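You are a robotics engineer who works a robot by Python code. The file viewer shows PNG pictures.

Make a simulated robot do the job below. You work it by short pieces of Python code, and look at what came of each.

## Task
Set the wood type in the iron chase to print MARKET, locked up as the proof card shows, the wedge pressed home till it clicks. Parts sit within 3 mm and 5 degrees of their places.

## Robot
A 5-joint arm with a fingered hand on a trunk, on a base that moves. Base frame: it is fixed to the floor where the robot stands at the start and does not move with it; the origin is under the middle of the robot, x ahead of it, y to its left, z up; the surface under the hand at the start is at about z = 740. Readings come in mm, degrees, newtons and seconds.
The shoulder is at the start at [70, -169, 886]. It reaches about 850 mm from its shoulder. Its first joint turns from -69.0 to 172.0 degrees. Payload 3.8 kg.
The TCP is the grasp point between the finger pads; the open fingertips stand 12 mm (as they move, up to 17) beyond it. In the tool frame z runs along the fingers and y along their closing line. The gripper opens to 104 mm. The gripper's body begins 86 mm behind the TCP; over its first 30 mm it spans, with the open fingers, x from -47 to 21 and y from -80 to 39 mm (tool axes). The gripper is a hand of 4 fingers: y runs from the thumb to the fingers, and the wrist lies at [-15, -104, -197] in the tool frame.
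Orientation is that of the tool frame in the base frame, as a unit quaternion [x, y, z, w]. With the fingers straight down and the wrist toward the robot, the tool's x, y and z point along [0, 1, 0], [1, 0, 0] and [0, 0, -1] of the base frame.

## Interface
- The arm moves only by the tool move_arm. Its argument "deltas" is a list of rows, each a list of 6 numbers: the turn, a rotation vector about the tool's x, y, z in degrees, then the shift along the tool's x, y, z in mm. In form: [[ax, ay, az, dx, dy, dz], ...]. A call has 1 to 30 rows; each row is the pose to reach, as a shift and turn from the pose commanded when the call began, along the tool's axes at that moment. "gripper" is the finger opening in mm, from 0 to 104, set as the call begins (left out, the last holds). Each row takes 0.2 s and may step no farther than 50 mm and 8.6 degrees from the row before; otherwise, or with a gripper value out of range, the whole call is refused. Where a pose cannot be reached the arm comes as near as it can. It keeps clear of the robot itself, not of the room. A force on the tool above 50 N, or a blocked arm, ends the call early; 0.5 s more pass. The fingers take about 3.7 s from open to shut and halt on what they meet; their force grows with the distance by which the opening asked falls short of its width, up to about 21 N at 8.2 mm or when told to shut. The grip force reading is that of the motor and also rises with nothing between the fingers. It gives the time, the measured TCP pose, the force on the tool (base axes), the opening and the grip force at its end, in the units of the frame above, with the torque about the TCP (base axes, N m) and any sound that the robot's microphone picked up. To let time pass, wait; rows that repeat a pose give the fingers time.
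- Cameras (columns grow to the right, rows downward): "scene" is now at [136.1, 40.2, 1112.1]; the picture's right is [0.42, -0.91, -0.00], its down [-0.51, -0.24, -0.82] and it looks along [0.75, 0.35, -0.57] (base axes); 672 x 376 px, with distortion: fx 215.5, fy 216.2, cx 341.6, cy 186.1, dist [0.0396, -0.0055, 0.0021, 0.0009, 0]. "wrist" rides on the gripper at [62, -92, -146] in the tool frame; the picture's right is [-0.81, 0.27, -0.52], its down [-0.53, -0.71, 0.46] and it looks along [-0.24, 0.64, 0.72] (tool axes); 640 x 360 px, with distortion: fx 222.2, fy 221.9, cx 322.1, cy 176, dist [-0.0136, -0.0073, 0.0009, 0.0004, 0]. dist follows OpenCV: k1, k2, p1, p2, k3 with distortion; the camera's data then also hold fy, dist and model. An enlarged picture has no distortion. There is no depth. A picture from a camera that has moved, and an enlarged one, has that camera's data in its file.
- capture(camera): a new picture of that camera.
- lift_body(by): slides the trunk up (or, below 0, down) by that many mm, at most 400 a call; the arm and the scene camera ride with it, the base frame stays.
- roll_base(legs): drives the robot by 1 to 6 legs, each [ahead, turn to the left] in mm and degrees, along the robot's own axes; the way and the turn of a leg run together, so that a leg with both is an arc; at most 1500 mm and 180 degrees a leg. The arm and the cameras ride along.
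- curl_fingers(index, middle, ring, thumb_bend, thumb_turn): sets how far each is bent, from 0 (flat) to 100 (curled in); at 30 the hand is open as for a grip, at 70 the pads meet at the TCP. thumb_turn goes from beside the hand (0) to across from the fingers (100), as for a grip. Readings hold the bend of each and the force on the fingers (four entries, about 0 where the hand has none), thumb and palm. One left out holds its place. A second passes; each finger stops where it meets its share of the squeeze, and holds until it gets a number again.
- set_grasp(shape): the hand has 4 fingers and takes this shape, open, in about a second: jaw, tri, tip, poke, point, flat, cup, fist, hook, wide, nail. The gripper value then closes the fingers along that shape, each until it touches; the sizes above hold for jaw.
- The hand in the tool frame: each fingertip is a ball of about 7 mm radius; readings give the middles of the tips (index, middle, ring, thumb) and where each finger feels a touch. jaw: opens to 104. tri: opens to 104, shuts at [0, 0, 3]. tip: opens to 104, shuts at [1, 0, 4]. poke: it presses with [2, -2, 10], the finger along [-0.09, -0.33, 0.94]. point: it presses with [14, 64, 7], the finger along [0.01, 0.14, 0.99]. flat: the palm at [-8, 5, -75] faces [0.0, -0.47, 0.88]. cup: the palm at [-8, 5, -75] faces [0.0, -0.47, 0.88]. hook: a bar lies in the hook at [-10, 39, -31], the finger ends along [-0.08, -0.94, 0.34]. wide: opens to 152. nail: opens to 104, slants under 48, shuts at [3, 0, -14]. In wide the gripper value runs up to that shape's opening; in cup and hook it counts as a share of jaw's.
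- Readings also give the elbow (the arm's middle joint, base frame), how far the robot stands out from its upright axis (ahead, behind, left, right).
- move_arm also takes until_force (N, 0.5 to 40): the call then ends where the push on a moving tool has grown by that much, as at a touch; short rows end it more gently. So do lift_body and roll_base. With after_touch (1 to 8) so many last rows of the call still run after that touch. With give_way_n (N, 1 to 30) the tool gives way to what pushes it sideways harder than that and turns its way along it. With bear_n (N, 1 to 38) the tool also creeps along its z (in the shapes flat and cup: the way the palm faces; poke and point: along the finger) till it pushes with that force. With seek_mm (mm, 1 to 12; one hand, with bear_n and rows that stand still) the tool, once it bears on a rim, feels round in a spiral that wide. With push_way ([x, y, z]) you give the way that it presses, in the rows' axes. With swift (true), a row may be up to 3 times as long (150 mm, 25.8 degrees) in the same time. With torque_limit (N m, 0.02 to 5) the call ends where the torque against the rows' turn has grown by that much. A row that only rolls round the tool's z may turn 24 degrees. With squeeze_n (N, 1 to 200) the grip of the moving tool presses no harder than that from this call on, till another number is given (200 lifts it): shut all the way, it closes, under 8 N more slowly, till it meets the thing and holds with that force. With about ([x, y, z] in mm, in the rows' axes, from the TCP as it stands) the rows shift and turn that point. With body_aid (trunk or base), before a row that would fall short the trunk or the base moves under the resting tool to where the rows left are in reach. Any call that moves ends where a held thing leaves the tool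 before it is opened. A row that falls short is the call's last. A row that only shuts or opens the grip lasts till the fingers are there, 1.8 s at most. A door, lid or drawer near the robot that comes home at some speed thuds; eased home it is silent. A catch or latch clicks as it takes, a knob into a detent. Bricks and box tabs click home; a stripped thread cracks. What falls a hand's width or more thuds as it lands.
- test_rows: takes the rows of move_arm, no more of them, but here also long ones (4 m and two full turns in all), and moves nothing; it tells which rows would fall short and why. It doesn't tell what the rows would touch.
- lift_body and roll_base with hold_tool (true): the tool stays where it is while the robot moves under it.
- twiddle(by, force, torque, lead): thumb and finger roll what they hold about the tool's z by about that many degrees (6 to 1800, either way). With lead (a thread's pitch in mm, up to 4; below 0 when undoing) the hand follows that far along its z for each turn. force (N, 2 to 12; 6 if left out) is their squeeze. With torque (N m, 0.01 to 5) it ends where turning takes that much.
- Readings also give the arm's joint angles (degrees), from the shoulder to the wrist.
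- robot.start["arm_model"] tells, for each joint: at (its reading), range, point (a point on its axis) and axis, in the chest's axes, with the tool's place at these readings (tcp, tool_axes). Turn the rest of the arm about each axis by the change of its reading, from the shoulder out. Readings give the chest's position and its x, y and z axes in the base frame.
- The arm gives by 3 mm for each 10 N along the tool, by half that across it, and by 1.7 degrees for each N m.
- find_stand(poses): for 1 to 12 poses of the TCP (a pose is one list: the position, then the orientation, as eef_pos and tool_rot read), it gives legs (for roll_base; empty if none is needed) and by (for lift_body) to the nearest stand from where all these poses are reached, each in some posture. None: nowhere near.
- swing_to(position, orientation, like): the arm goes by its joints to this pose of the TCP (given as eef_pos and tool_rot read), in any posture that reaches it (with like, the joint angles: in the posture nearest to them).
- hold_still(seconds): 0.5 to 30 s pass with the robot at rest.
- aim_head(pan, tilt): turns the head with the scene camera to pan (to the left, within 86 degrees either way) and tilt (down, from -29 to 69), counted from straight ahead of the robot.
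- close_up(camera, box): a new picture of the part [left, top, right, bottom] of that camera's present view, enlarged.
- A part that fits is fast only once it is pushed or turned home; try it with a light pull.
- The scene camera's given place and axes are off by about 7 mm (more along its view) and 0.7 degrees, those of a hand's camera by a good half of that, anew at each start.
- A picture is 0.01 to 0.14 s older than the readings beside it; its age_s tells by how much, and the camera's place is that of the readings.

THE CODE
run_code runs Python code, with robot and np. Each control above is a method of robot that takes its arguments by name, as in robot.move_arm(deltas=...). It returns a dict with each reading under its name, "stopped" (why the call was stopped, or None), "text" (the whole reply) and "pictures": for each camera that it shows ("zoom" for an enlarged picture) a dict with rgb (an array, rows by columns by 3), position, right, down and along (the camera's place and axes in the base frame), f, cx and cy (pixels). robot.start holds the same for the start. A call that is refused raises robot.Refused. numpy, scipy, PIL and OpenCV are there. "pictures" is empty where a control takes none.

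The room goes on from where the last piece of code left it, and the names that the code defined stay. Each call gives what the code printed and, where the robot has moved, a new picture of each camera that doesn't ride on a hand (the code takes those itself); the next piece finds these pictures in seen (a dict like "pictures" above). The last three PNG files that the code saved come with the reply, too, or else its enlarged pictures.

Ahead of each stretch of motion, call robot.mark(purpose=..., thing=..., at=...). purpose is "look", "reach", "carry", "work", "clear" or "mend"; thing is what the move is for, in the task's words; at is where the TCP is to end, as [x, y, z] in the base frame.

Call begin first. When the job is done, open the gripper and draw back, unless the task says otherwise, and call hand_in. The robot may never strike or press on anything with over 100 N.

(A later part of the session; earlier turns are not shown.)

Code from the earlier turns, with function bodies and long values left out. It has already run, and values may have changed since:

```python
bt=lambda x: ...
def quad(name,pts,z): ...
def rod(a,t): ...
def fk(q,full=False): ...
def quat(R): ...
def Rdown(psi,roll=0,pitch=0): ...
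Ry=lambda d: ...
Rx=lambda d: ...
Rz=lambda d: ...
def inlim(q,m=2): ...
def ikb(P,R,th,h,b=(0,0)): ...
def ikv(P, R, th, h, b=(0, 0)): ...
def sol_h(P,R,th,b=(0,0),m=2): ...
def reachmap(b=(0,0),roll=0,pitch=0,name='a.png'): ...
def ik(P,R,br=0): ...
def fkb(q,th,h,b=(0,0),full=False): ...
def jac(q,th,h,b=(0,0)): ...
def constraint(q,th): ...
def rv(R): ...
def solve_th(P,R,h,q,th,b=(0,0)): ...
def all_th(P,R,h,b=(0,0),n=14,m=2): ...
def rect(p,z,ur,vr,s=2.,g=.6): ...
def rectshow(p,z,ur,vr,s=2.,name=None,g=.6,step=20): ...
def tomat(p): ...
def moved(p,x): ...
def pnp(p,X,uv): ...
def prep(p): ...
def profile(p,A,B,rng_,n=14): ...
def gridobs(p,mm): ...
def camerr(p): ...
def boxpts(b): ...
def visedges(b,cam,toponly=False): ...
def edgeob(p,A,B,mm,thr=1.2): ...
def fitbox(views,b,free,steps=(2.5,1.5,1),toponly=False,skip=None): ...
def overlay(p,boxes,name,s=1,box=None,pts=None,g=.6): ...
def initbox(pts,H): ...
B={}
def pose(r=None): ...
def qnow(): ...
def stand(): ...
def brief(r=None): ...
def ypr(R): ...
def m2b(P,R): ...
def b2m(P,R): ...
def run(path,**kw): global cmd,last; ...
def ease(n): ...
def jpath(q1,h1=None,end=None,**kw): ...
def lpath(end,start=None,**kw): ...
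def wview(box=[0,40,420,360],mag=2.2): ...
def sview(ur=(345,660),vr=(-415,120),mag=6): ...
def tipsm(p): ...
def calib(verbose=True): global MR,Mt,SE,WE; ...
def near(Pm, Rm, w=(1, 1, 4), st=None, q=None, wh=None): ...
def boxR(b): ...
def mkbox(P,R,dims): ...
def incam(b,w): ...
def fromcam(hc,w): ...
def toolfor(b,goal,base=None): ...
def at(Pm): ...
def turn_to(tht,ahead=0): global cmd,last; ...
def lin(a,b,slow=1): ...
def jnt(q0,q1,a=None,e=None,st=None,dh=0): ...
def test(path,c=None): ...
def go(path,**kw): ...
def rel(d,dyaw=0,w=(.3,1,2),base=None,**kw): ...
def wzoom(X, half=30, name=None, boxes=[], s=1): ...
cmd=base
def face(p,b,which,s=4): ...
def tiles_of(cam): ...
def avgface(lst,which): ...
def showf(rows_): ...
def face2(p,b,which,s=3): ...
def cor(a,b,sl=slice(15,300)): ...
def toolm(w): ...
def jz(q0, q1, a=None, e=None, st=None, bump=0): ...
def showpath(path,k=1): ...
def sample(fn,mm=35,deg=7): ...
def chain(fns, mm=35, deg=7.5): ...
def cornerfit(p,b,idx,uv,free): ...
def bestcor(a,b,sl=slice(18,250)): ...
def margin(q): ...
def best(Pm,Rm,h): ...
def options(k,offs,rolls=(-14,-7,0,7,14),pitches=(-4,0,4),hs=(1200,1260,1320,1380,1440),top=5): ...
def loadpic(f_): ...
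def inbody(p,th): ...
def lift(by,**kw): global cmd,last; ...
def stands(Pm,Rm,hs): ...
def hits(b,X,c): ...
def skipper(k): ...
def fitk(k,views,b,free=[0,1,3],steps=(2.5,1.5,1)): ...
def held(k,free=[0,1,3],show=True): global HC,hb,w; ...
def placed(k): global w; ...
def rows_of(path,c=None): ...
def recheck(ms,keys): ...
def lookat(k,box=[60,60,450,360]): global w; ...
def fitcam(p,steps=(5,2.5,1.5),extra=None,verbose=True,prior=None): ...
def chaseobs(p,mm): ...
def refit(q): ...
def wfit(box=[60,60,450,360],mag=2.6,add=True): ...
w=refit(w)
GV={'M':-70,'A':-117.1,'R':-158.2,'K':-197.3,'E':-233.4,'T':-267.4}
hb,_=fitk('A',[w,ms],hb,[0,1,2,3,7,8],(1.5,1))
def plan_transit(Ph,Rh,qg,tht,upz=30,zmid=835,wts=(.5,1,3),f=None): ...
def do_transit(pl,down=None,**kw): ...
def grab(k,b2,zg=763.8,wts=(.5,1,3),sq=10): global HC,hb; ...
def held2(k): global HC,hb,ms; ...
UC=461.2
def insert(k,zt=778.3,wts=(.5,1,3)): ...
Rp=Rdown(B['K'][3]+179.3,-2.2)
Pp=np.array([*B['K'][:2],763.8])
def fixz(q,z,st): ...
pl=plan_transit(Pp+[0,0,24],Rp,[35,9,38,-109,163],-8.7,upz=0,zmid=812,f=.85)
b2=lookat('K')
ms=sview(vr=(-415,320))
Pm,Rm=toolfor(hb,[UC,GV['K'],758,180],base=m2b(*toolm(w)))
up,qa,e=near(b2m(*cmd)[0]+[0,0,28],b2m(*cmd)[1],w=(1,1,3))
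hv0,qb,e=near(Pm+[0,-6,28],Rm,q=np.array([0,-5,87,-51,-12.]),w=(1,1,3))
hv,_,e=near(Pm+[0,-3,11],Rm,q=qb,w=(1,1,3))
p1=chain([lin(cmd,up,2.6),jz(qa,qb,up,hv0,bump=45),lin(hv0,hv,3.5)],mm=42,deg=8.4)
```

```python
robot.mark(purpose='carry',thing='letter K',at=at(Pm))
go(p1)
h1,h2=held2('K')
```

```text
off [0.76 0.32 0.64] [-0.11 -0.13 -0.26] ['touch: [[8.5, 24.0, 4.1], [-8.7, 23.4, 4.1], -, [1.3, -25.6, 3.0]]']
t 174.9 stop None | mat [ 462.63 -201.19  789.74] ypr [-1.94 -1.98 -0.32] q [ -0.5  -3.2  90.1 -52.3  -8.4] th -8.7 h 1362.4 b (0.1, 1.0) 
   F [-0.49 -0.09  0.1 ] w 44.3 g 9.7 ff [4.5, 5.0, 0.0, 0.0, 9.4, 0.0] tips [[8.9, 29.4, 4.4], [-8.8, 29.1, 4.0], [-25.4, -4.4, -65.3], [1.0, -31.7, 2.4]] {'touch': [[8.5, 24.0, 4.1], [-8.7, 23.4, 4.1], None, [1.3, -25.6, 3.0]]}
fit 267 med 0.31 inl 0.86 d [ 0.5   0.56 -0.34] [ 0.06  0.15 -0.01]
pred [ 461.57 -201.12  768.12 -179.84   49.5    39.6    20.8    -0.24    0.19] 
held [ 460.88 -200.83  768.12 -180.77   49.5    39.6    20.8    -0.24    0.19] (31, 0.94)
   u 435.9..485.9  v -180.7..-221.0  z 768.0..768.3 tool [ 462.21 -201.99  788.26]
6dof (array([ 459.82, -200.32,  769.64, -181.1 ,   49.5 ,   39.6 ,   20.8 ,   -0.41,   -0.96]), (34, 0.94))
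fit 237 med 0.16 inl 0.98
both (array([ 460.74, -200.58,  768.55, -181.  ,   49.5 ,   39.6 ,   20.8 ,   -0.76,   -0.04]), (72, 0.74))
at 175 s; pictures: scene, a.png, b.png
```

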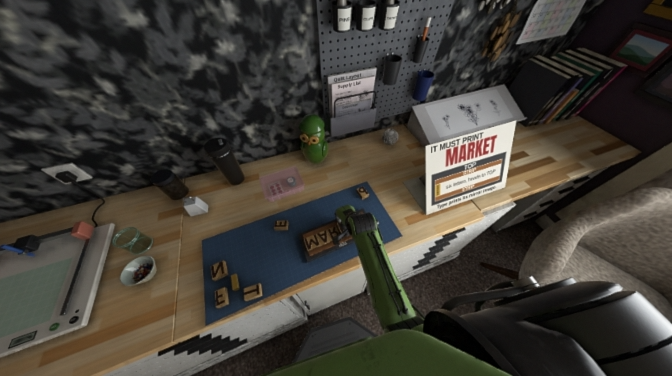

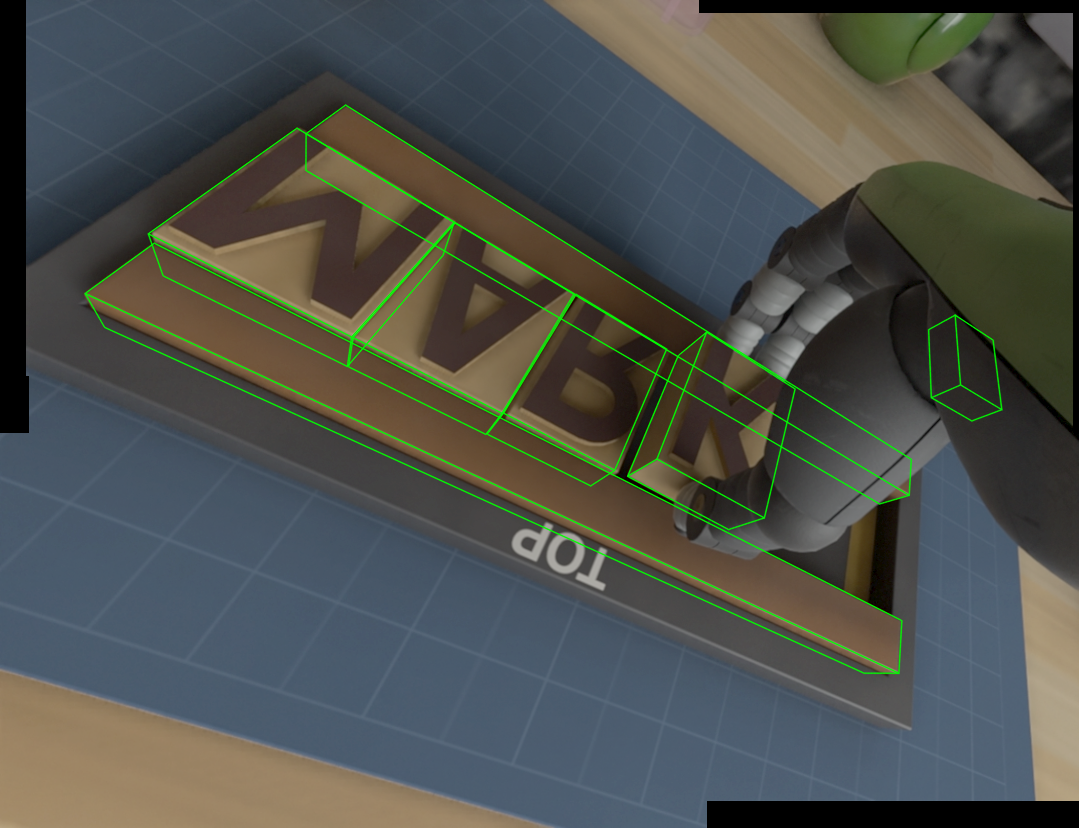

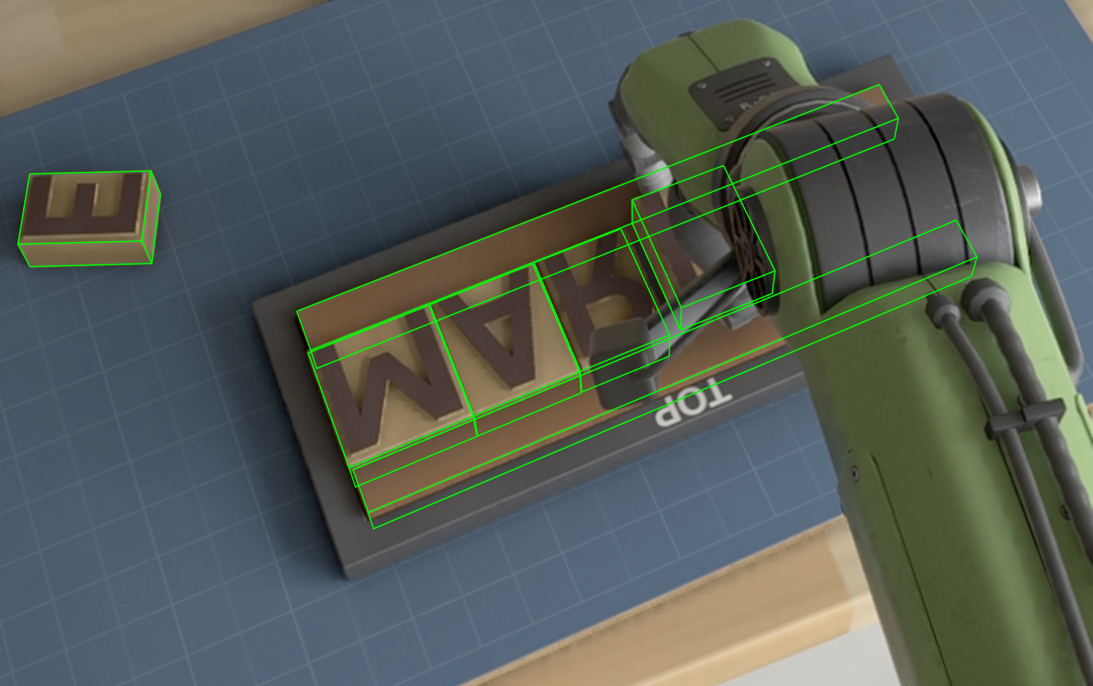

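```python
GV['K']=-197.2
dv=GV['K']-hb[1]; dz=toolm(w)[0][2]-778.5
go([rel([.7,dv*f_,-dz*z],.8,w=(1,1,3)) for f_,z in((.1,.12),(.25,.4),(.45,.68),(.7,.9),(.9,1))],until_force=2.5)
held('K')
```

```text
off [0.24 0.09 1.3 ] [ 0.05  0.   -0.05] ['touch: [[8.2, 23.2, 4.2], [-8.6, 24.0, 3.6], -, [0.0, -26.7, 2.3]]']
t 176.4 stop None | mat [ 462.81 -198.15  780.64] ypr [-1.37 -2.1  -0.11] q [ -0.3  -3.5  88.3 -50.9  -9.3] th -8.7 h 1362.4 b (0.0, 1.0) 
   F [-0.22  0.45  0.4 ] w 44.3 g 10.1 ff [4.6, 5.0, 0.0, 0.0, 9.2, 0.0] tips [[8.9, 29.4, 4.4], [-8.8, 29.1, 4.0], [-25.4, -4.4, -65.3], [-0.1, -32.3, 1.8]] {'touch': [[8.2, 23.2, 4.2], [-8.6, 24.0, 3.6], None, [0.0, -26.7, 2.3]]}
fit 252 med 0.31 inl 0.87 d [-0.15  0.22  0.8 ] [ 0.03  0.03 -0.08]
pred [ 460.87 -197.31  760.15  179.98   49.5    39.6    20.8    -0.07    0.06] 
held [ 461.1  -197.48  760.15  180.41   49.5    39.6    20.8    -0.07    0.06] (21, 1.0)
   u 436.2..486.0  v -177.5..-217.5  z 760.1..760.2 tool [ 462.28 -198.37  780.32]
at 176 s; pictures: scene, a.png
```

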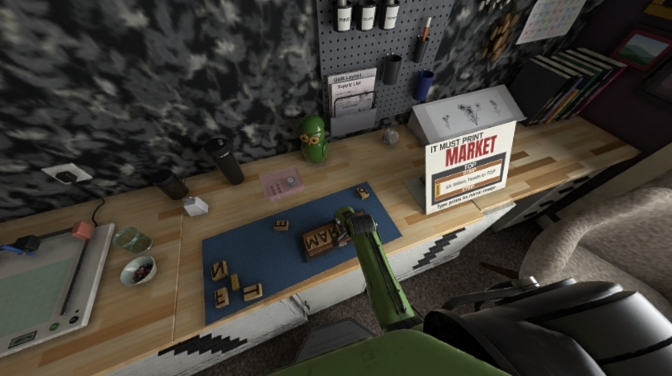

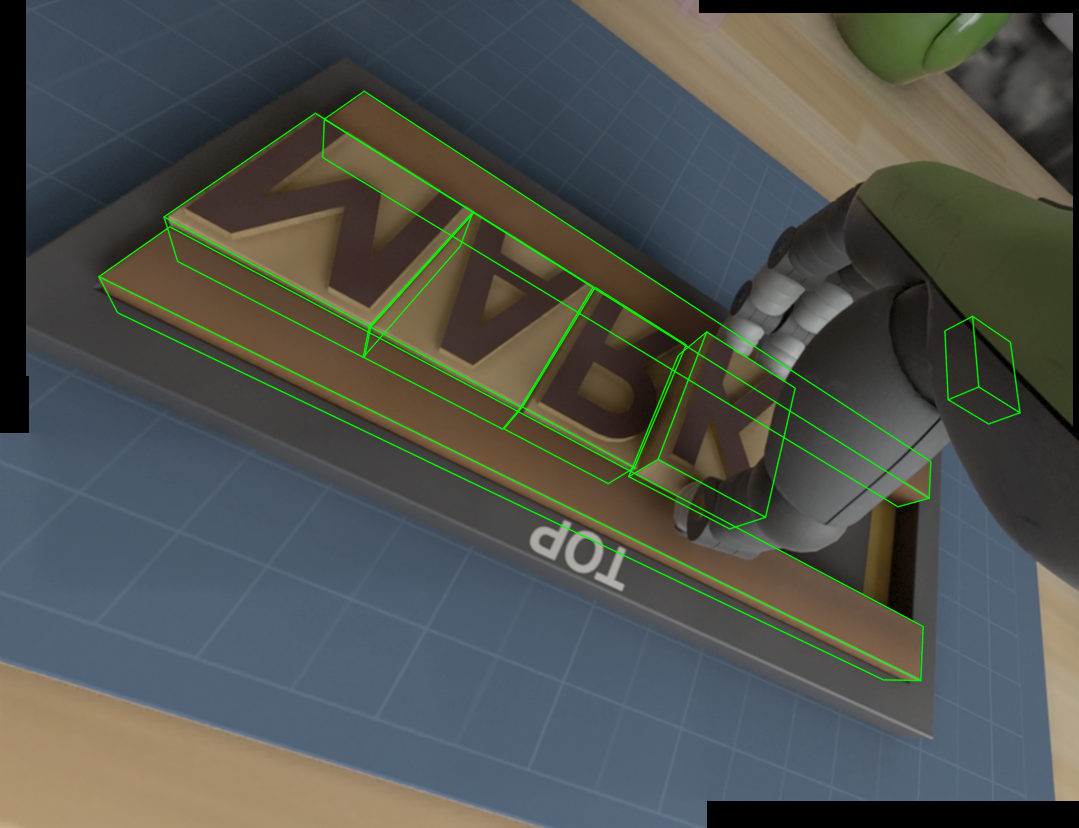

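```python
go([rel([0,.2,-1.5],0,w=(1,1,3))],until_force=3)
robot.mark(purpose='clear',thing='letter K',at=at([463,-198,810]))
go([cmd],gripper=60)
placed('K')
Rp=Rdown(B['E'][3]+179); Pp=np.array([*B['E'][:2],763.8]); stands(Pp,Rp,(1340,1362,1385)); stands([462,-234,778],Rdown(-1),(1362,1385,1400))
print('T'); stands([*B['T'][:2],763.8],Rdown(B['T'][3]+179),(1340,1362,1385)); stands([462,-268,778],Rdown(-1),(1362,1385,1400))
print('W'); stands([441,214,763],Rdown(0),(1260,1300,1340,1362,1385)); stands([441,214,763],Rdown(180),(1260,1300,1340,1362)); stands([462,-296,778],Rdown(0),(1300,1362,1385))
```

```text
off [0.15 0.83 0.4 ] [ 0.05 -0.01 -0.05] ['touch: [[8.8, 24.3, 3.9], [-8.9, 24.1, 4.4], -, [0.5, -26.0, 2.8]]']
t 177.1 stop None | mat [ 462.72 -197.21  778.24] ypr [-1.37 -2.1  -0.11] q [ -0.3  -3.5  87.8 -50.5  -9.3] th -8.7 h 1362.4 b (0.1, 0.9) 
   F [ 0.58 -0.4   0.1 ] w 44.3 g 10.4 ff [4.5, 4.8, 0.0, 0.0, 9.4, 0.1] tips [[8.9, 29.4, 4.4], [-8.8, 29.1, 4.0], [-25.4, -4.4, -65.3], [-0.1, -32.3, 1.8]] {'touch': [[8.8, 24.3, 3.9], [-8.9, 24.1, 4.4], None, [0.5, -26.0, 2.8]]}
off [-0.03  0.69  0.5 ] [ 0.05 -0.01 -0.05] ['mean force: [0.16, 0.19, -0.06]']
t 178.4 stop None | mat [ 462.54 -197.34  778.34] ypr [-1.37 -2.1  -0.11] q [ -0.3  -3.5  87.8 -50.5  -9.3] th -8.7 h 1362.4 b (0.0, 0.9) 
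   F [-0.45 -0.89  0.7 ] w 59.8 g 0.0 ff [0.0, 0.0, 0.0, 0.1, 0.1, 0.0] tips [[9.0, 35.9, 3.8], [-9.6, 37.1, 4.1], [-25.2, -7.1, -55.9], [-0.3, -37.5, 2.7]] {'mean force': [0.16, 0.19, -0.06]}
fit 251 med 0.31 inl 0.85 d [ 0.16  1.03 -0.06] [ 0.04  0.11 -0.07]
placed K [ 460.88 -196.79  748.    179.74   49.5    39.6    20.8 ] (23, 0.91) free fit (array([ 459.99, -196.13,  749.41,  179.88,   49.5 ,   39.6 ,   20.8 ,   -0.35,    0.08]), (26, 0.96))
1340 th 73.7 [-51.  59.  74.  12.  64.] [ 0.11  0.08 -0.19] [ 0.75  0.55 -0.36]
1362 th 77.5 [-49.  54.  67.  16.  62.] [ 0.1   0.06 -0.16] [ 0.72  0.58 -0.38]
1385 th 81.7 [-46.  49.  58.  21.  60.] [ 0.1   0.04 -0.14] [ 0.67  0.62 -0.4 ]
1362 th -34.3 [ 11. -21.  68. -48. -35.] [-0.03 -0.07 -0.03] [-0.54  0.7  -0.46]
1362 th 30.3 [-36.  42.  98. -36.  65.] [ 0.08 -0.    0.  ] [ 0.94  0.26 -0.21]
1385 th 30.0 [-33.  38.  93. -33.  60.] [ 0.07 -0.01  0.01] [ 0.9   0.34 -0.27]
1385 th -38.2 [ 14. -22.  58. -42. -38.] [-0.03 -0.06 -0.03] [-0.58  0.68 -0.45]
1400 th 29.8 [-31.  36.  89. -31.  57.] [ 0.07 -0.02  0.01] [ 0.87  0.38 -0.29]
T
1340 th 84.6 [-52.  45. 105. -16.  46.] [-0.01  0.1  -0.1 ] [ 0.8   0.46 -0.37]
1362 th 86.7 [-51.  41. 100. -13.  44.] [ 0.    0.09 -0.09] [ 0.75  0.52 -0.4 ]
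1385 th 88.7 [-49.  38.  94.  -9.  42.] [ 0.01  0.07 -0.08] [ 0.71  0.57 -0.43]
1362 th 30.2 [-39.  47.  95. -31.  70.] [ 0.09  0.01 -0.01] [ 0.97  0.18 -0.16]
1385 th 30.6 [-36.  43.  90. -28.  66.] [ 0.08 -0.   -0.01] [ 0.94  0.26 -0.21]
1400 th 30.9 [-34.  40.  86. -26.  63.] [ 0.08 -0.01 -0.01] [ 0.92  0.3  -0.24]
W
1260 th 86.4 [-34.  43. 121. -93. 109.] [ 0.1  -0.02  0.08] [ 0.99 -0.1   0.05]
1300 th 93.1 [-40.  44. 114. -85. 119.] [0.09 0.01 0.08] [ 0.95 -0.27  0.16]
1340 th 102.1 [-47.  43. 106. -76. 129.] [0.07 0.04 0.07] [ 0.85 -0.45  0.28]
1362 th 108.4 [-50.  41. 100. -70. 136.] [0.06 0.05 0.06] [ 0.77 -0.54  0.34]
1385 th 116.6 [-54.  38.  93. -64. 143.] [0.05 0.06 0.05] [ 0.66 -0.63  0.41]
1300 th 26.3 [-48.  64. 105. -32.  84.] [-0.12 -0.07  0.08] [-0.99  0.15 -0.04]
1362 th 30.0 [-42.  50.  92. -25.  72.] [ 0.09  0.01 -0.03] [ 0.98  0.14 -0.14]
1385 th 31.0 [-39.  46.  87. -22.  69.] [ 0.09  0.   -0.03] [ 0.96  0.22 -0.18]
at 178 s; pictures: scene, a.png
```

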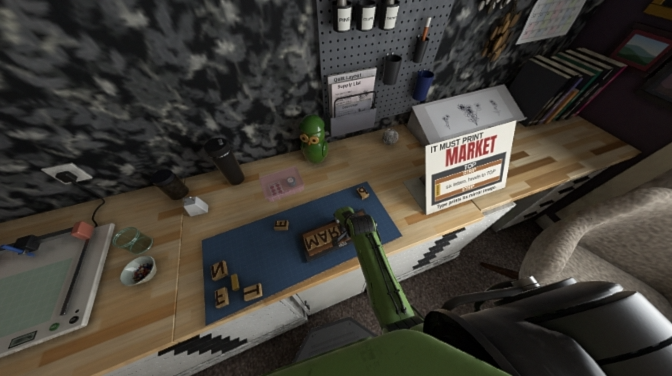

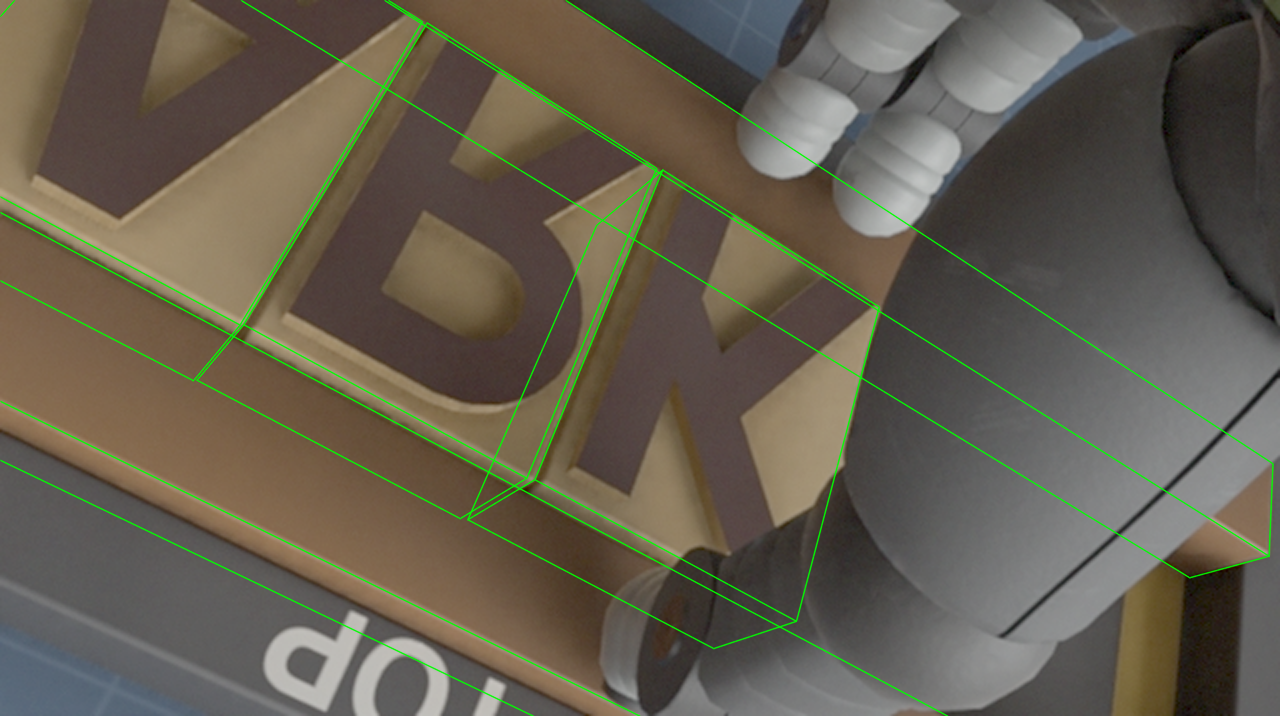

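```python
calib()
pl=plan_transit(Pp+[0,0,23],Rp,[-51,59,74,12,64],77.2,zmid=820)
```

```text
calib [-3.5   1.83  6.42  0.04] WE [ 2.27  0.54 -7.7  -0.08  0.    0.2 ] SE [-6.46  3.19  6.63  0.71  0.66 -0.13] rms 0.84
up [ -0.78  -3.7   94.33 -56.48  -9.25] [-0.04  0.19 -0.01  0.  ] hover [-55.26  61.01  73.34  11.16  69.91] [ 4.6   0.74 -0.05  0.  ]
f 0.4 mid [ 261.9  -361.37  826.  ] [380.37 235.7  826.  ]
10 every row is in reach
[[ 462.4 -197.9  796.    -1.4   -2.    -0.2]
 [ 436.2 -228.   809.1   -4.9   -3.    -0.1]
 [ 379.6 -284.5  812.   -11.    -5.5   -0.7]
 [ 317.9 -335.1  815.7  -15.4   -7.3   -2. ]
 [ 265.3 -363.1  819.6  -16.5   -6.8   -2.5]]
[[398.2 219.3 820.7  69.2  -6.6  -2.5]
 [445.2 162.4 821.1  70.1  -4.1   0.1]
 [496.8 110.5 812.6  70.9  -0.5   4.8]
 [550.5  61.4 799.8  69.5   1.1   5.9]
 [583.4  19.  786.8  67.    0.7   4.6]]
at 178 s; pictures: scene
```

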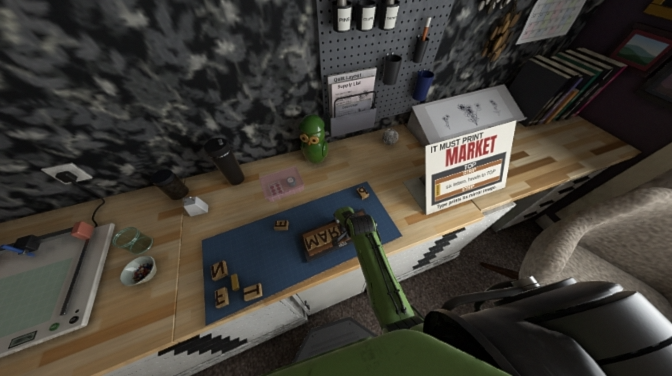

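```python
robot.mark(purpose='reach',thing='letter E',at=at(Pp))
pl['wts']=(.8,1,3); do_transit(pl)
b2=lookat('E')
```

```text
off [-0.5  -0.48  0.7 ] [-0.05  0.13  0.15] []
t 181.5 stop None | mat [ 264.78 -363.56  820.28] ypr [-16.61  -6.66  -2.6 ] q [-33.4  30.4 114.7 -44.9  30.6] th -8.7 h 1362.5 b (0.1, 0.9) 
   F [-1.16  0.13  0.4 ] w 59.9 g 0.1 ff [0.0, 0.0, 0.0, 0.0, 0.1, 0.0] tips [[9.4, 37.3, 4.0], [-9.6, 37.1, 4.1], [-24.8, -7.3, -56.1], [-0.3, -37.5, 2.7]] {}
[]
t 185.5 stop None | mat [386.05 229.77 819.78] ypr [68.95 -6.77 -2.43] q [-33.4  30.5 114.7 -45.   30.6] th 76.7 h 1362.4 b (0.2, 1.1) 
   F [0.09 0.18 0.  ] w 59.9 g 0.0 ff [0.1, 0.0, 0.1, 0.0, 0.0, 0.0] tips [[9.4, 37.3, 4.0], [-9.6, 37.1, 4.1], [-24.8, -7.3, -56.1], [-0.3, -37.5, 2.7]] {}
[-54.34  60.46  72.48  12.88  69.26] [ 3.44  1.53 -0.1   0.  ]
off [-0.59 -1.1  -0.32] [-0.27 -0.07 -0.17] []
t 188.3 stop None | mat [582.83  17.93 786.48] ypr [67.21  1.48  3.16] q [-54.2  60.2  72.3  13.   68.9] th 76.7 h 1362.4 b (0.3, 1.1) 
   F [-0.22  0.45  0.9 ] w 59.9 g 0.0 ff [0.0, 0.1, 0.1, 0.0, 0.1, 0.1] tips [[9.4, 37.3, 4.0], [-9.6, 37.1, 4.1], [-24.8, -7.3, -56.1], [-0.3, -37.5, 2.7]] {}
fit 340 med 0.22 inl 0.77 d [-0.51  0.7  -0.79] [-0.11  0.01  0.05]
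E moved [-0.03  0.16  0.19] (37, 0.81)
tool [583.34  18.58 786.41] [67.13  1.41  3.32] block-tool [0.05 0.61] in tool [-0.34  1.83 21.54]
at 188 s; pictures: scene, a.png
```

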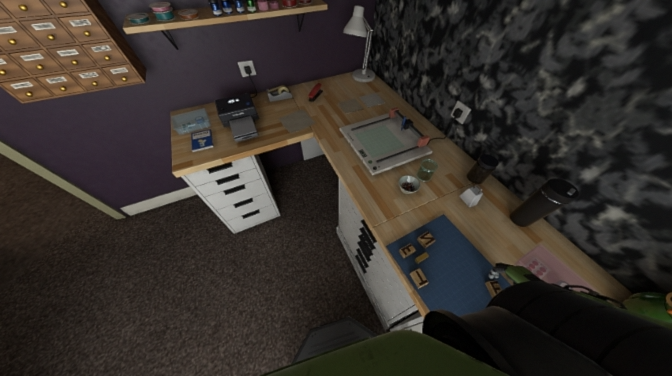

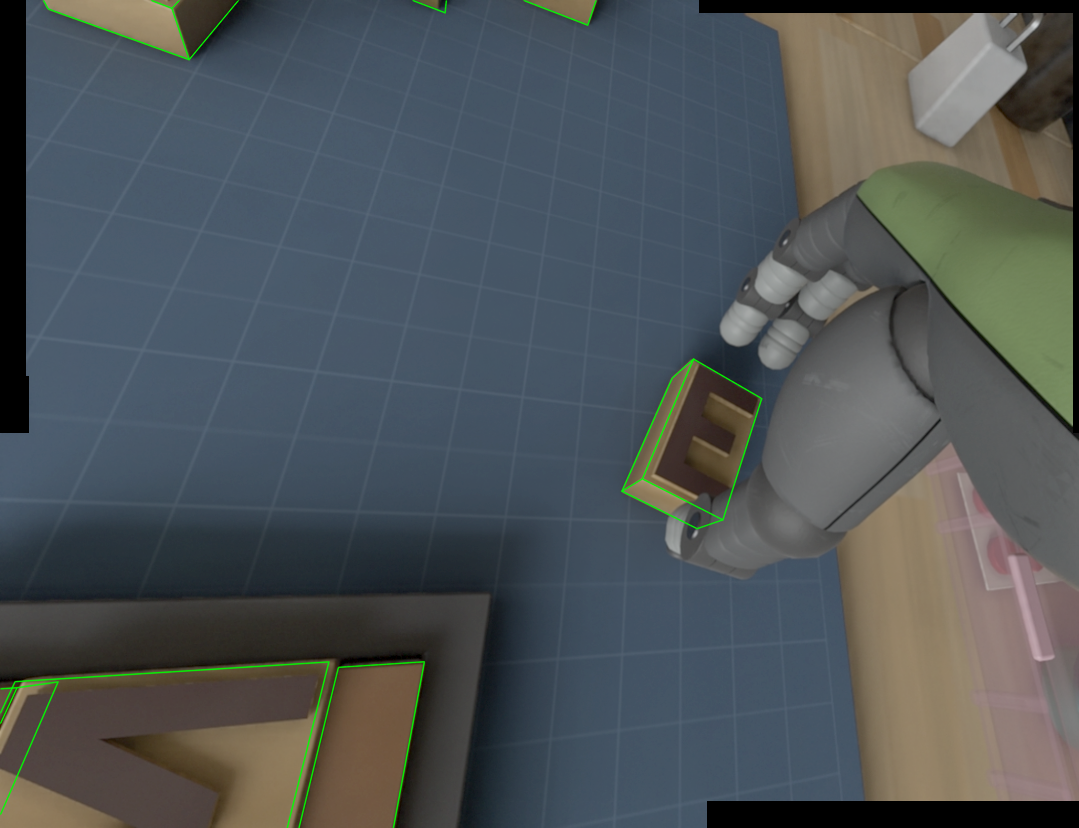

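```python
grab('E',b2,wts=(.8,1,3))
GV['E']=-233.6
Pm,Rm=toolfor(hb,[UC,GV['E'],758,180],base=m2b(*toolm(w))); print(Pm,ypr(Rm)); stands(Pm,Rm,(1362,))
s=solve_th(*m2b(Pm,Rm),stand()[1],np.array([-36,42,98,-36,65.]),57,stand()[2])
pl=plan_transit(Pm+[0,-6,28],Rm,s[:5],s[5]-26.5+.5,zmid=820)
```

```text
off [-0.06  1.02  0.09] [-0.14 -0.13 -0.08] []
t 189.8 stop None | mat [583.41  20.66 764.28] ypr [67.01 -0.59 -0.67] q [-48.2  53.8  67.4  14.6  60.9] th 76.7 h 1362.4 b (0.3, 1.1) 
   F [ 0.22 -0.45  0.2 ] w 59.9 g 0.0 ff [0.1, 0.1, 0.0, 0.1, 0.1, 0.0] tips [[9.4, 37.3, 4.0], [-9.6, 37.1, 4.1], [-24.8, -7.3, -56.1], [-0.3, -37.5, 2.7]] {}
off [-0.01  1.11  0.19] [-0.14 -0.13 -0.08] ['mean force: [-0.08, 0.44, 0.12]', 'touch: [[8.7, 22.4, 4.0], [-8.2, 23.6, 3.3], -, [0.1, -26.0, 2.6]]']
t 191.3 stop None | mat [583.46  20.75 764.38] ypr [67.01 -0.59 -0.67] q [-48.2  53.8  67.5  14.6  60.9] th 76.7 h 1362.5 b (0.2, 1.1) 
   F [-0.    0.45  0.  ] w 42.9 g 9.4 ff [5.1, 4.9, 0.0, 0.0, 9.8, 0.0] tips [[9.2, 28.3, 3.5], [-8.0, 28.6, 3.8], [-25.2, -7.0, -60.5], [0.5, -32.1, 2.1]] {'mean force': [-0.08, 0.44, 0.12], 'touch': [[8.7, 22.4, 4.0], [-8.2, 23.6, 3.3], None, [0.1, -26.0, 2.6]]}
fit 299 med 0.19 inl 0.79 d [-1.18  0.37 -0.25] [-0.15  0.02 -0.04]
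E moved [ 0.03 -0.1   0.23] (28, 0.82)
tool [583.17  20.73 764.06] [66.93 -0.71 -0.56] block-tool [ 0.28 -1.8 ] in tool [-0.97 -1.54 -0.74]
[ 462.77 -232.67  778.06] [-1.27 -0.71 -0.56]
1362 th 28.8 [-34.  40.  99. -38.  61.] [ 0.07 -0.01  0.01] [ 0.91  0.32 -0.25]
1362 th -32.0 [ 10. -19.  70. -48. -33.] [-0.03 -0.07 -0.03] [-0.53  0.71 -0.47]
up [-55.91  62.47  72.94  14.06  72.16] [ 4.84  3.48 -0.23  0.  ] hover [-38.63  47.05 104.15 -39.81  68.71] [ 0.03  0.   -0.    0.  ]
f 0.9 mid [494.59 168.45 826.  ] [ 457.9  -250.04  826.  ]
8 every row is in reach
[[583.5  19.6 782.4  67.    1.7   2.4]
 [570.7  55.5 799.2  64.4   2.5   4.5]
 [532.8 121.5 809.8  56.7   0.    2.2]
 [498.3 166.6 819.6  48.8  -0.9  -0.3]]
[[ 462.8 -238.7  806.1   -1.3   -0.7   -0.5]]
at 191 s; pictures: scene, a.png
```

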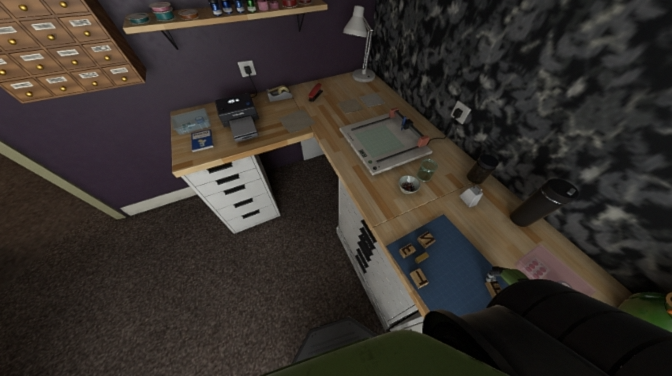

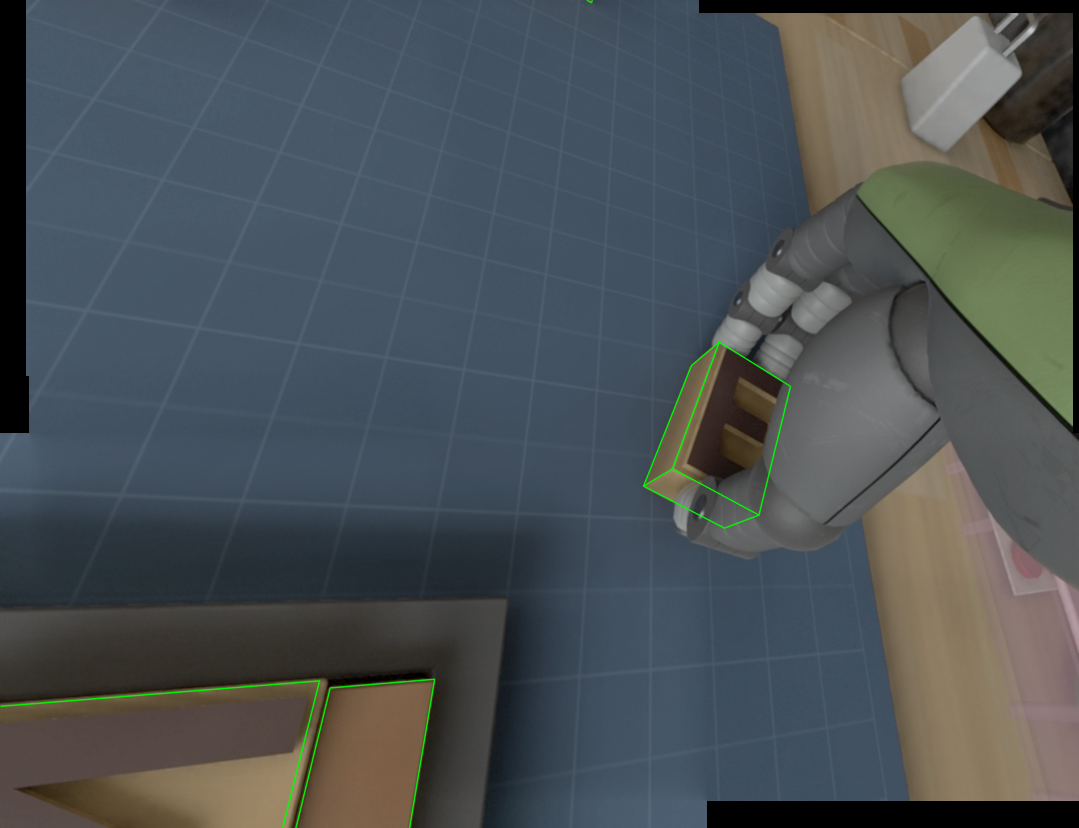

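```python
robot.mark(purpose='carry',thing='letter E',at=at(Pm))
pl['Ph']=pl['Ph']+[1,0,0]
do_transit(pl,down=np.array([0,3,-16.5]))
h1,h2=held2('E'); recheck(ms,['M','A','R','K'])
```

```text
off [-1.32 -1.62  0.8 ] [-0.03  0.03 -0.25] ['touch: [[9.5, 24.1, 3.9], [-9.3, 24.9, 3.9], -, [-1.0, -25.9, 3.4]]']
t 193.6 stop None | mat [496.99 164.98 820.38] ypr [49.1  -0.88 -0.34] q [-43.1  53.3 105.6 -36.9  73.5] th 76.7 h 1362.4 b (0.5, 1.1) 
   F [ 0.04  0.09 -0.8 ] w 43.2 g 9.5 ff [4.9, 4.8, 0.1, 0.1, 9.7, 0.1] tips [[9.2, 28.3, 3.5], [-9.2, 28.9, 4.0], [-24.9, -4.7, -65.9], [0.5, -32.1, 2.1]] {'touch': [[9.5, 24.1, 3.9], [-9.3, 24.9, 3.9], None, [-1.0, -25.9, 3.4]]}
['touch: [[9.0, 24.1, 4.9], [-9.1, 24.1, 4.5], -, [-0.3, -25.7, 3.3]]']
t 196.1 stop None | mat [ 460.03 -255.51  818.68] ypr [ 0.63 -0.78 -0.48] q [-42.8  53.  105.4 -37.1  73.5] th 28.8 h 1362.4 b (0.3, 1.0) 
   F [ 0.67  0.45 -0.7 ] w 43.2 g 10.2 ff [4.9, 4.7, 0.1, 0.1, 9.6, 0.0] tips [[9.2, 28.3, 3.5], [-9.2, 28.9, 4.0], [-24.9, -4.7, -65.9], [0.5, -32.1, 2.1]] {'touch': [[9.0, 24.1, 4.9], [-9.1, 24.1, 4.5], None, [-0.3, -25.7, 3.3]]}
[-37.99  46.55 104.06 -39.84  67.75] [-0.27 -0.01  0.    0.  ]
off [ 1.39 -1.95  1.71] [-0.    0.23  0.1 ] ['touch: [[9.6, 24.3, 4.0], [-9.9, 24.4, 3.7], -, [0.1, -25.8, 3.2]]']
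t 197.2 stop None | mat [ 465.16 -237.62  791.28] ypr [-1.38 -0.49 -0.72] q [-35.5  43.  100.8 -38.4  63.8] th 28.8 h 1362.4 b (0.0, 1.2) 
   F [-0.54 -1.07  0.  ] w 43.2 g 10.7 ff [5.0, 4.8, 0.0, 0.0, 9.7, 0.1] tips [[9.2, 28.3, 3.5], [-9.2, 28.9, 4.0], [-24.9, -4.7, -65.9], [0.5, -32.1, 2.1]] {'touch': [[9.6, 24.3, 4.0], [-9.9, 24.4, 3.7], None, [0.1, -25.8, 3.2]]}
fit 261 med 0.28 inl 0.87 d [ 0.68 -0.78 -0.08] [ 0.04  0.05 -0.05]
pred [ 462.75 -237.2   770.29  179.97   49.5    31.5    20.8     0.14    0.28] 
held [ 462.5  -237.23  770.29  180.04   49.5    31.5    20.8     0.14    0.28] (30, 0.8)
   u 437.7..487.3  v -221.5..-253.0  z 770.1..770.5 tool [ 464.26 -236.26  790.38]
6dof (array([ 461.43, -236.45,  771.95,  179.5 ,   49.5 ,   31.5 ,   20.8 ,   -2.92,   -0.6 ]), (31, 0.97))
fit 155 med 0.13 inl 0.95
both (array([ 462.03, -237.06,  770.89,  179.74,   49.5 ,   31.5 ,   20.8 ,    0.01,   -0.84]), (69, 0.71))
M [460.86 -67.97 180.04] [0.27 1.33 0.04] (32, 0.47)
A [ 460.61 -116.32  179.79] [-0.03 -0.12 -0.21] (24, 0.71)
R [ 460.25 -158.    179.95] [-0.51 -0.78  0.31] (20, 0.8)
K [ 460.36 -197.75  179.85] [-0.52 -0.96  0.11] (27, 0.59)
at 197 s; pictures: scene, a.png, b.png
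```

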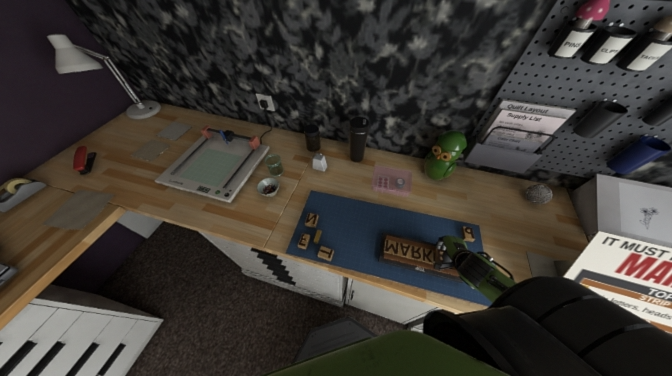

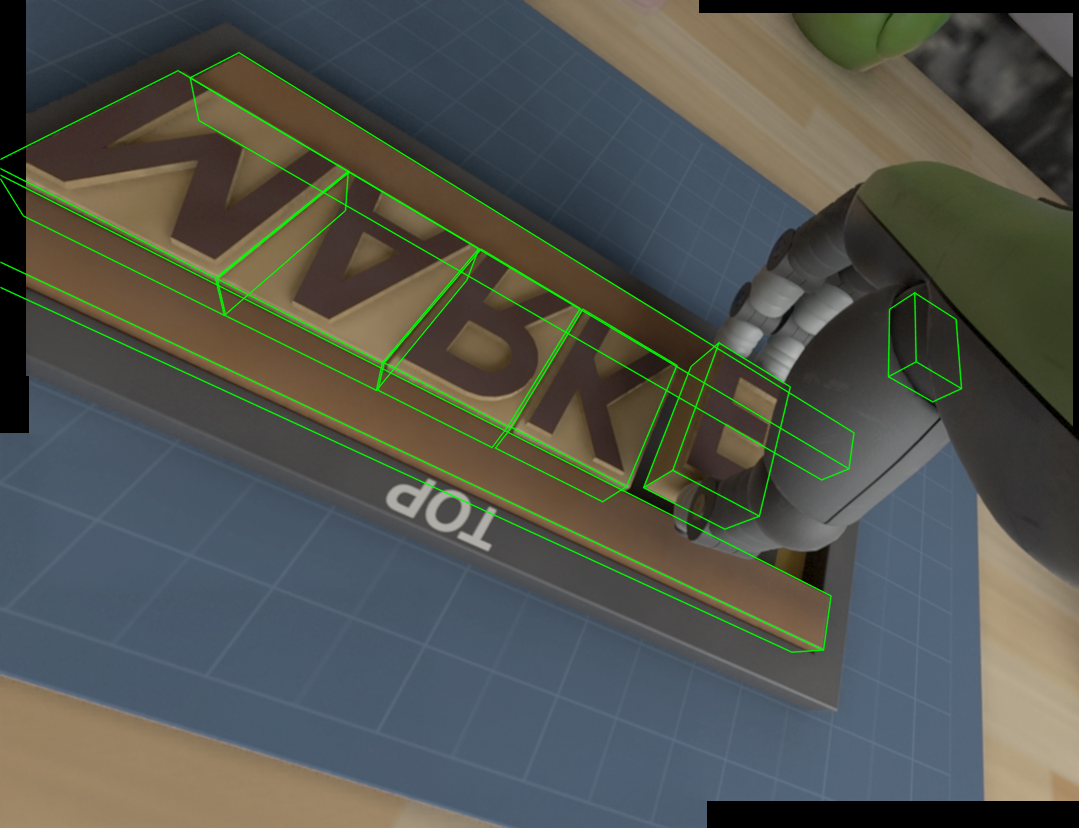

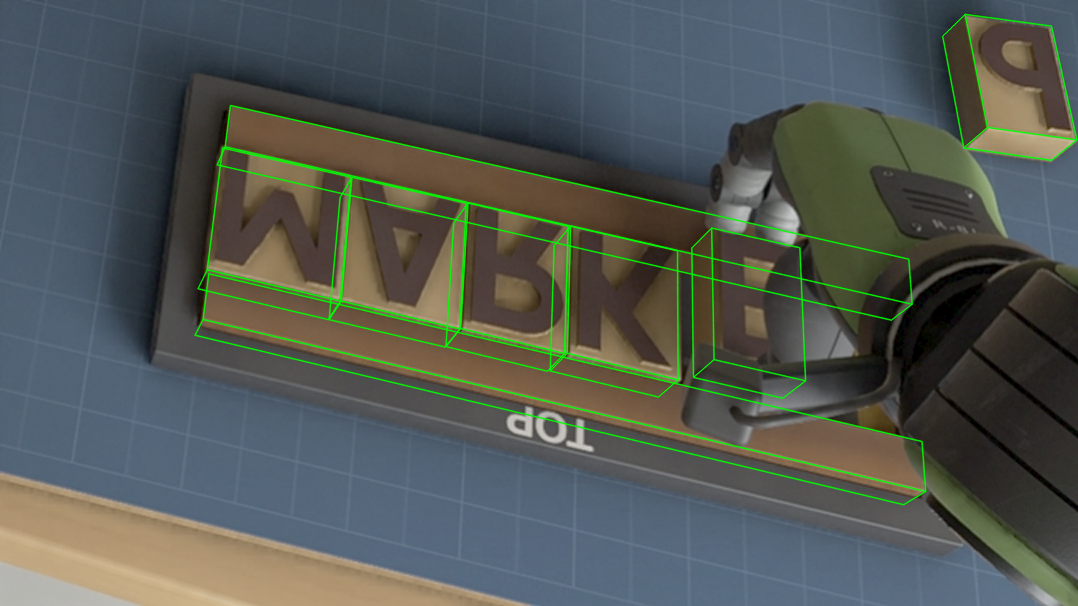

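```python
dv=GV['E']-hb[1]; dz=toolm(w)[0][2]-778.3
go([rel([-1.0,dv*f_,-dz*z],.1,w=(.5,1,3)) for f_,z in((.1,.12),(.2,.35),(.4,.65),(.7,.88),(.92,1))],until_force=2.5)
held('E')
```

```text
off [-0.12 -0.24 -0.11] [-0.01  0.09 -0.05] ['touch: [[8.8, 23.1, 3.2], [-9.3, 24.1, 4.7], -, [-0.2, -26.0, 3.7]]']
t 198.5 stop None | mat [ 462.65 -232.57  777.38] ypr [-1.12 -0.62 -0.53] q [-33.9  40.5  98.5 -37.2  61. ] th 28.8 h 1362.4 b (0.3, 0.9) 
   F [ 0.09 -0.94  0.8 ] w 43.2 g 9.8 ff [5.1, 4.9, 0.0, 0.0, 9.8, 0.0] tips [[9.2, 28.3, 3.5], [-9.2, 28.9, 4.0], [-24.9, -4.7, -65.9], [0.5, -32.1, 2.1]] {'touch': [[8.8, 23.1, 3.2], [-9.3, 24.1, 4.7], None, [-0.2, -26.0, 3.7]]}
fit 237 med 0.26 inl 0.84 d [ 0.04 -0.3  -0.31] [ 0.01  0.05 -0.01]
pred [ 460.92 -233.65  758.   -179.83   49.5    31.5    20.8     0.01    0.08] 
held [ 460.93 -233.47  758.   -179.57   49.5    31.5    20.8     0.01    0.08] (18, 0.83)
   u 436.1..485.8  v -217.5..-249.4  z 758.0..758.0 tool [ 462.74 -232.73  778.06]
at 199 s; pictures: scene, a.png
```

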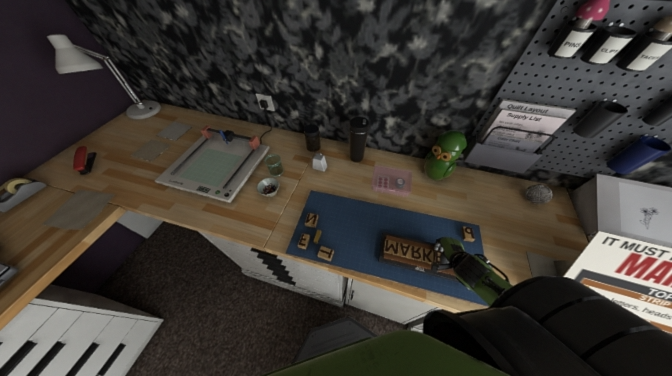

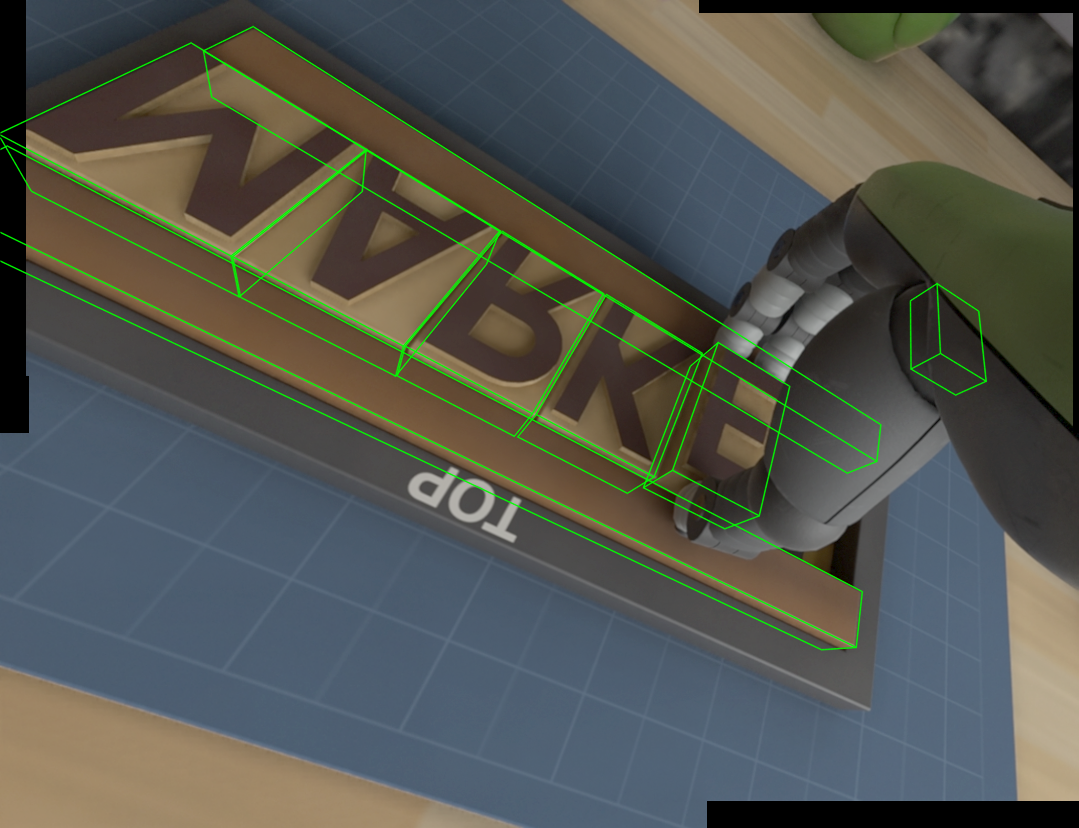

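```python
robot.mark(purpose='clear',thing='letter E',at=at([463,-233,810]))
go([cmd],gripper=60)
placed('E')
Rp=Rdown(B['T'][3]+179); Pp=np.array([*B['T'][:2],763.8])
pl=plan_transit(Pp+[0,0,23],Rp,[-52,45,105,-16,46],86.7,zmid=818)
```

```text
off [-0.25 -0.28 -0.01] [-0.01  0.09 -0.05] ['mean force: [0.1, 0.2, -0.16]']
t 200.0 stop None | mat [ 462.52 -232.61  777.48] ypr [-1.12 -0.62 -0.53] q [-33.9  40.5  98.5 -37.3  61.1] th 28.8 h 1362.4 b (0.2, 0.9) 
   F [ 0.72 -0.13  0.2 ] w 61.7 g 0.1 ff [0.0, 0.1, 0.0, 0.1, 0.1, 0.0] tips [[8.8, 36.1, 4.0], [-9.2, 36.5, 4.2], [-25.5, -6.3, -56.0], [-0.5, -39.8, 4.0]] {'mean force': [0.1, 0.2, -0.16]}
fit 236 med 0.26 inl 0.85 d [ 0.1  -0.26 -0.31] [-0.    0.06 -0.02]
placed E [ 460.55 -233.05  748.    179.73   49.5    31.5    20.8 ] (21, 0.81) free fit (array([ 456.78, -231.48,  753.17,  178.58,   49.5 ,   31.5 ,   20.8 ,    0.35,   -2.02]), (25, 0.96))
up [-37.56  45.81 104.95 -41.03  66.87] [-0.26 -0.06  0.01  0.  ] hover [-54.36  46.87 106.05 -18.05  49.59] [ 2.69  0.33 -0.03  0.  ]
f 0.9 mid [ 355.04 -223.21  824.  ] [378.75 181.74 824.  ]
7 every row is in reach
[[ 462.8 -232.3  784.    -1.2   -0.7   -0.6]
 [ 462.8 -232.3  807.5   -1.2   -0.8   -0.8]
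 [ 407.1 -230.8  813.3   13.9   -1.     2.1]
 [ 358.5 -225.   817.6   25.     1.     4.5]]
[[384.2 163.  786.8  83.6   0.3   2.7]]
at 200 s; pictures: scene, a.png
```

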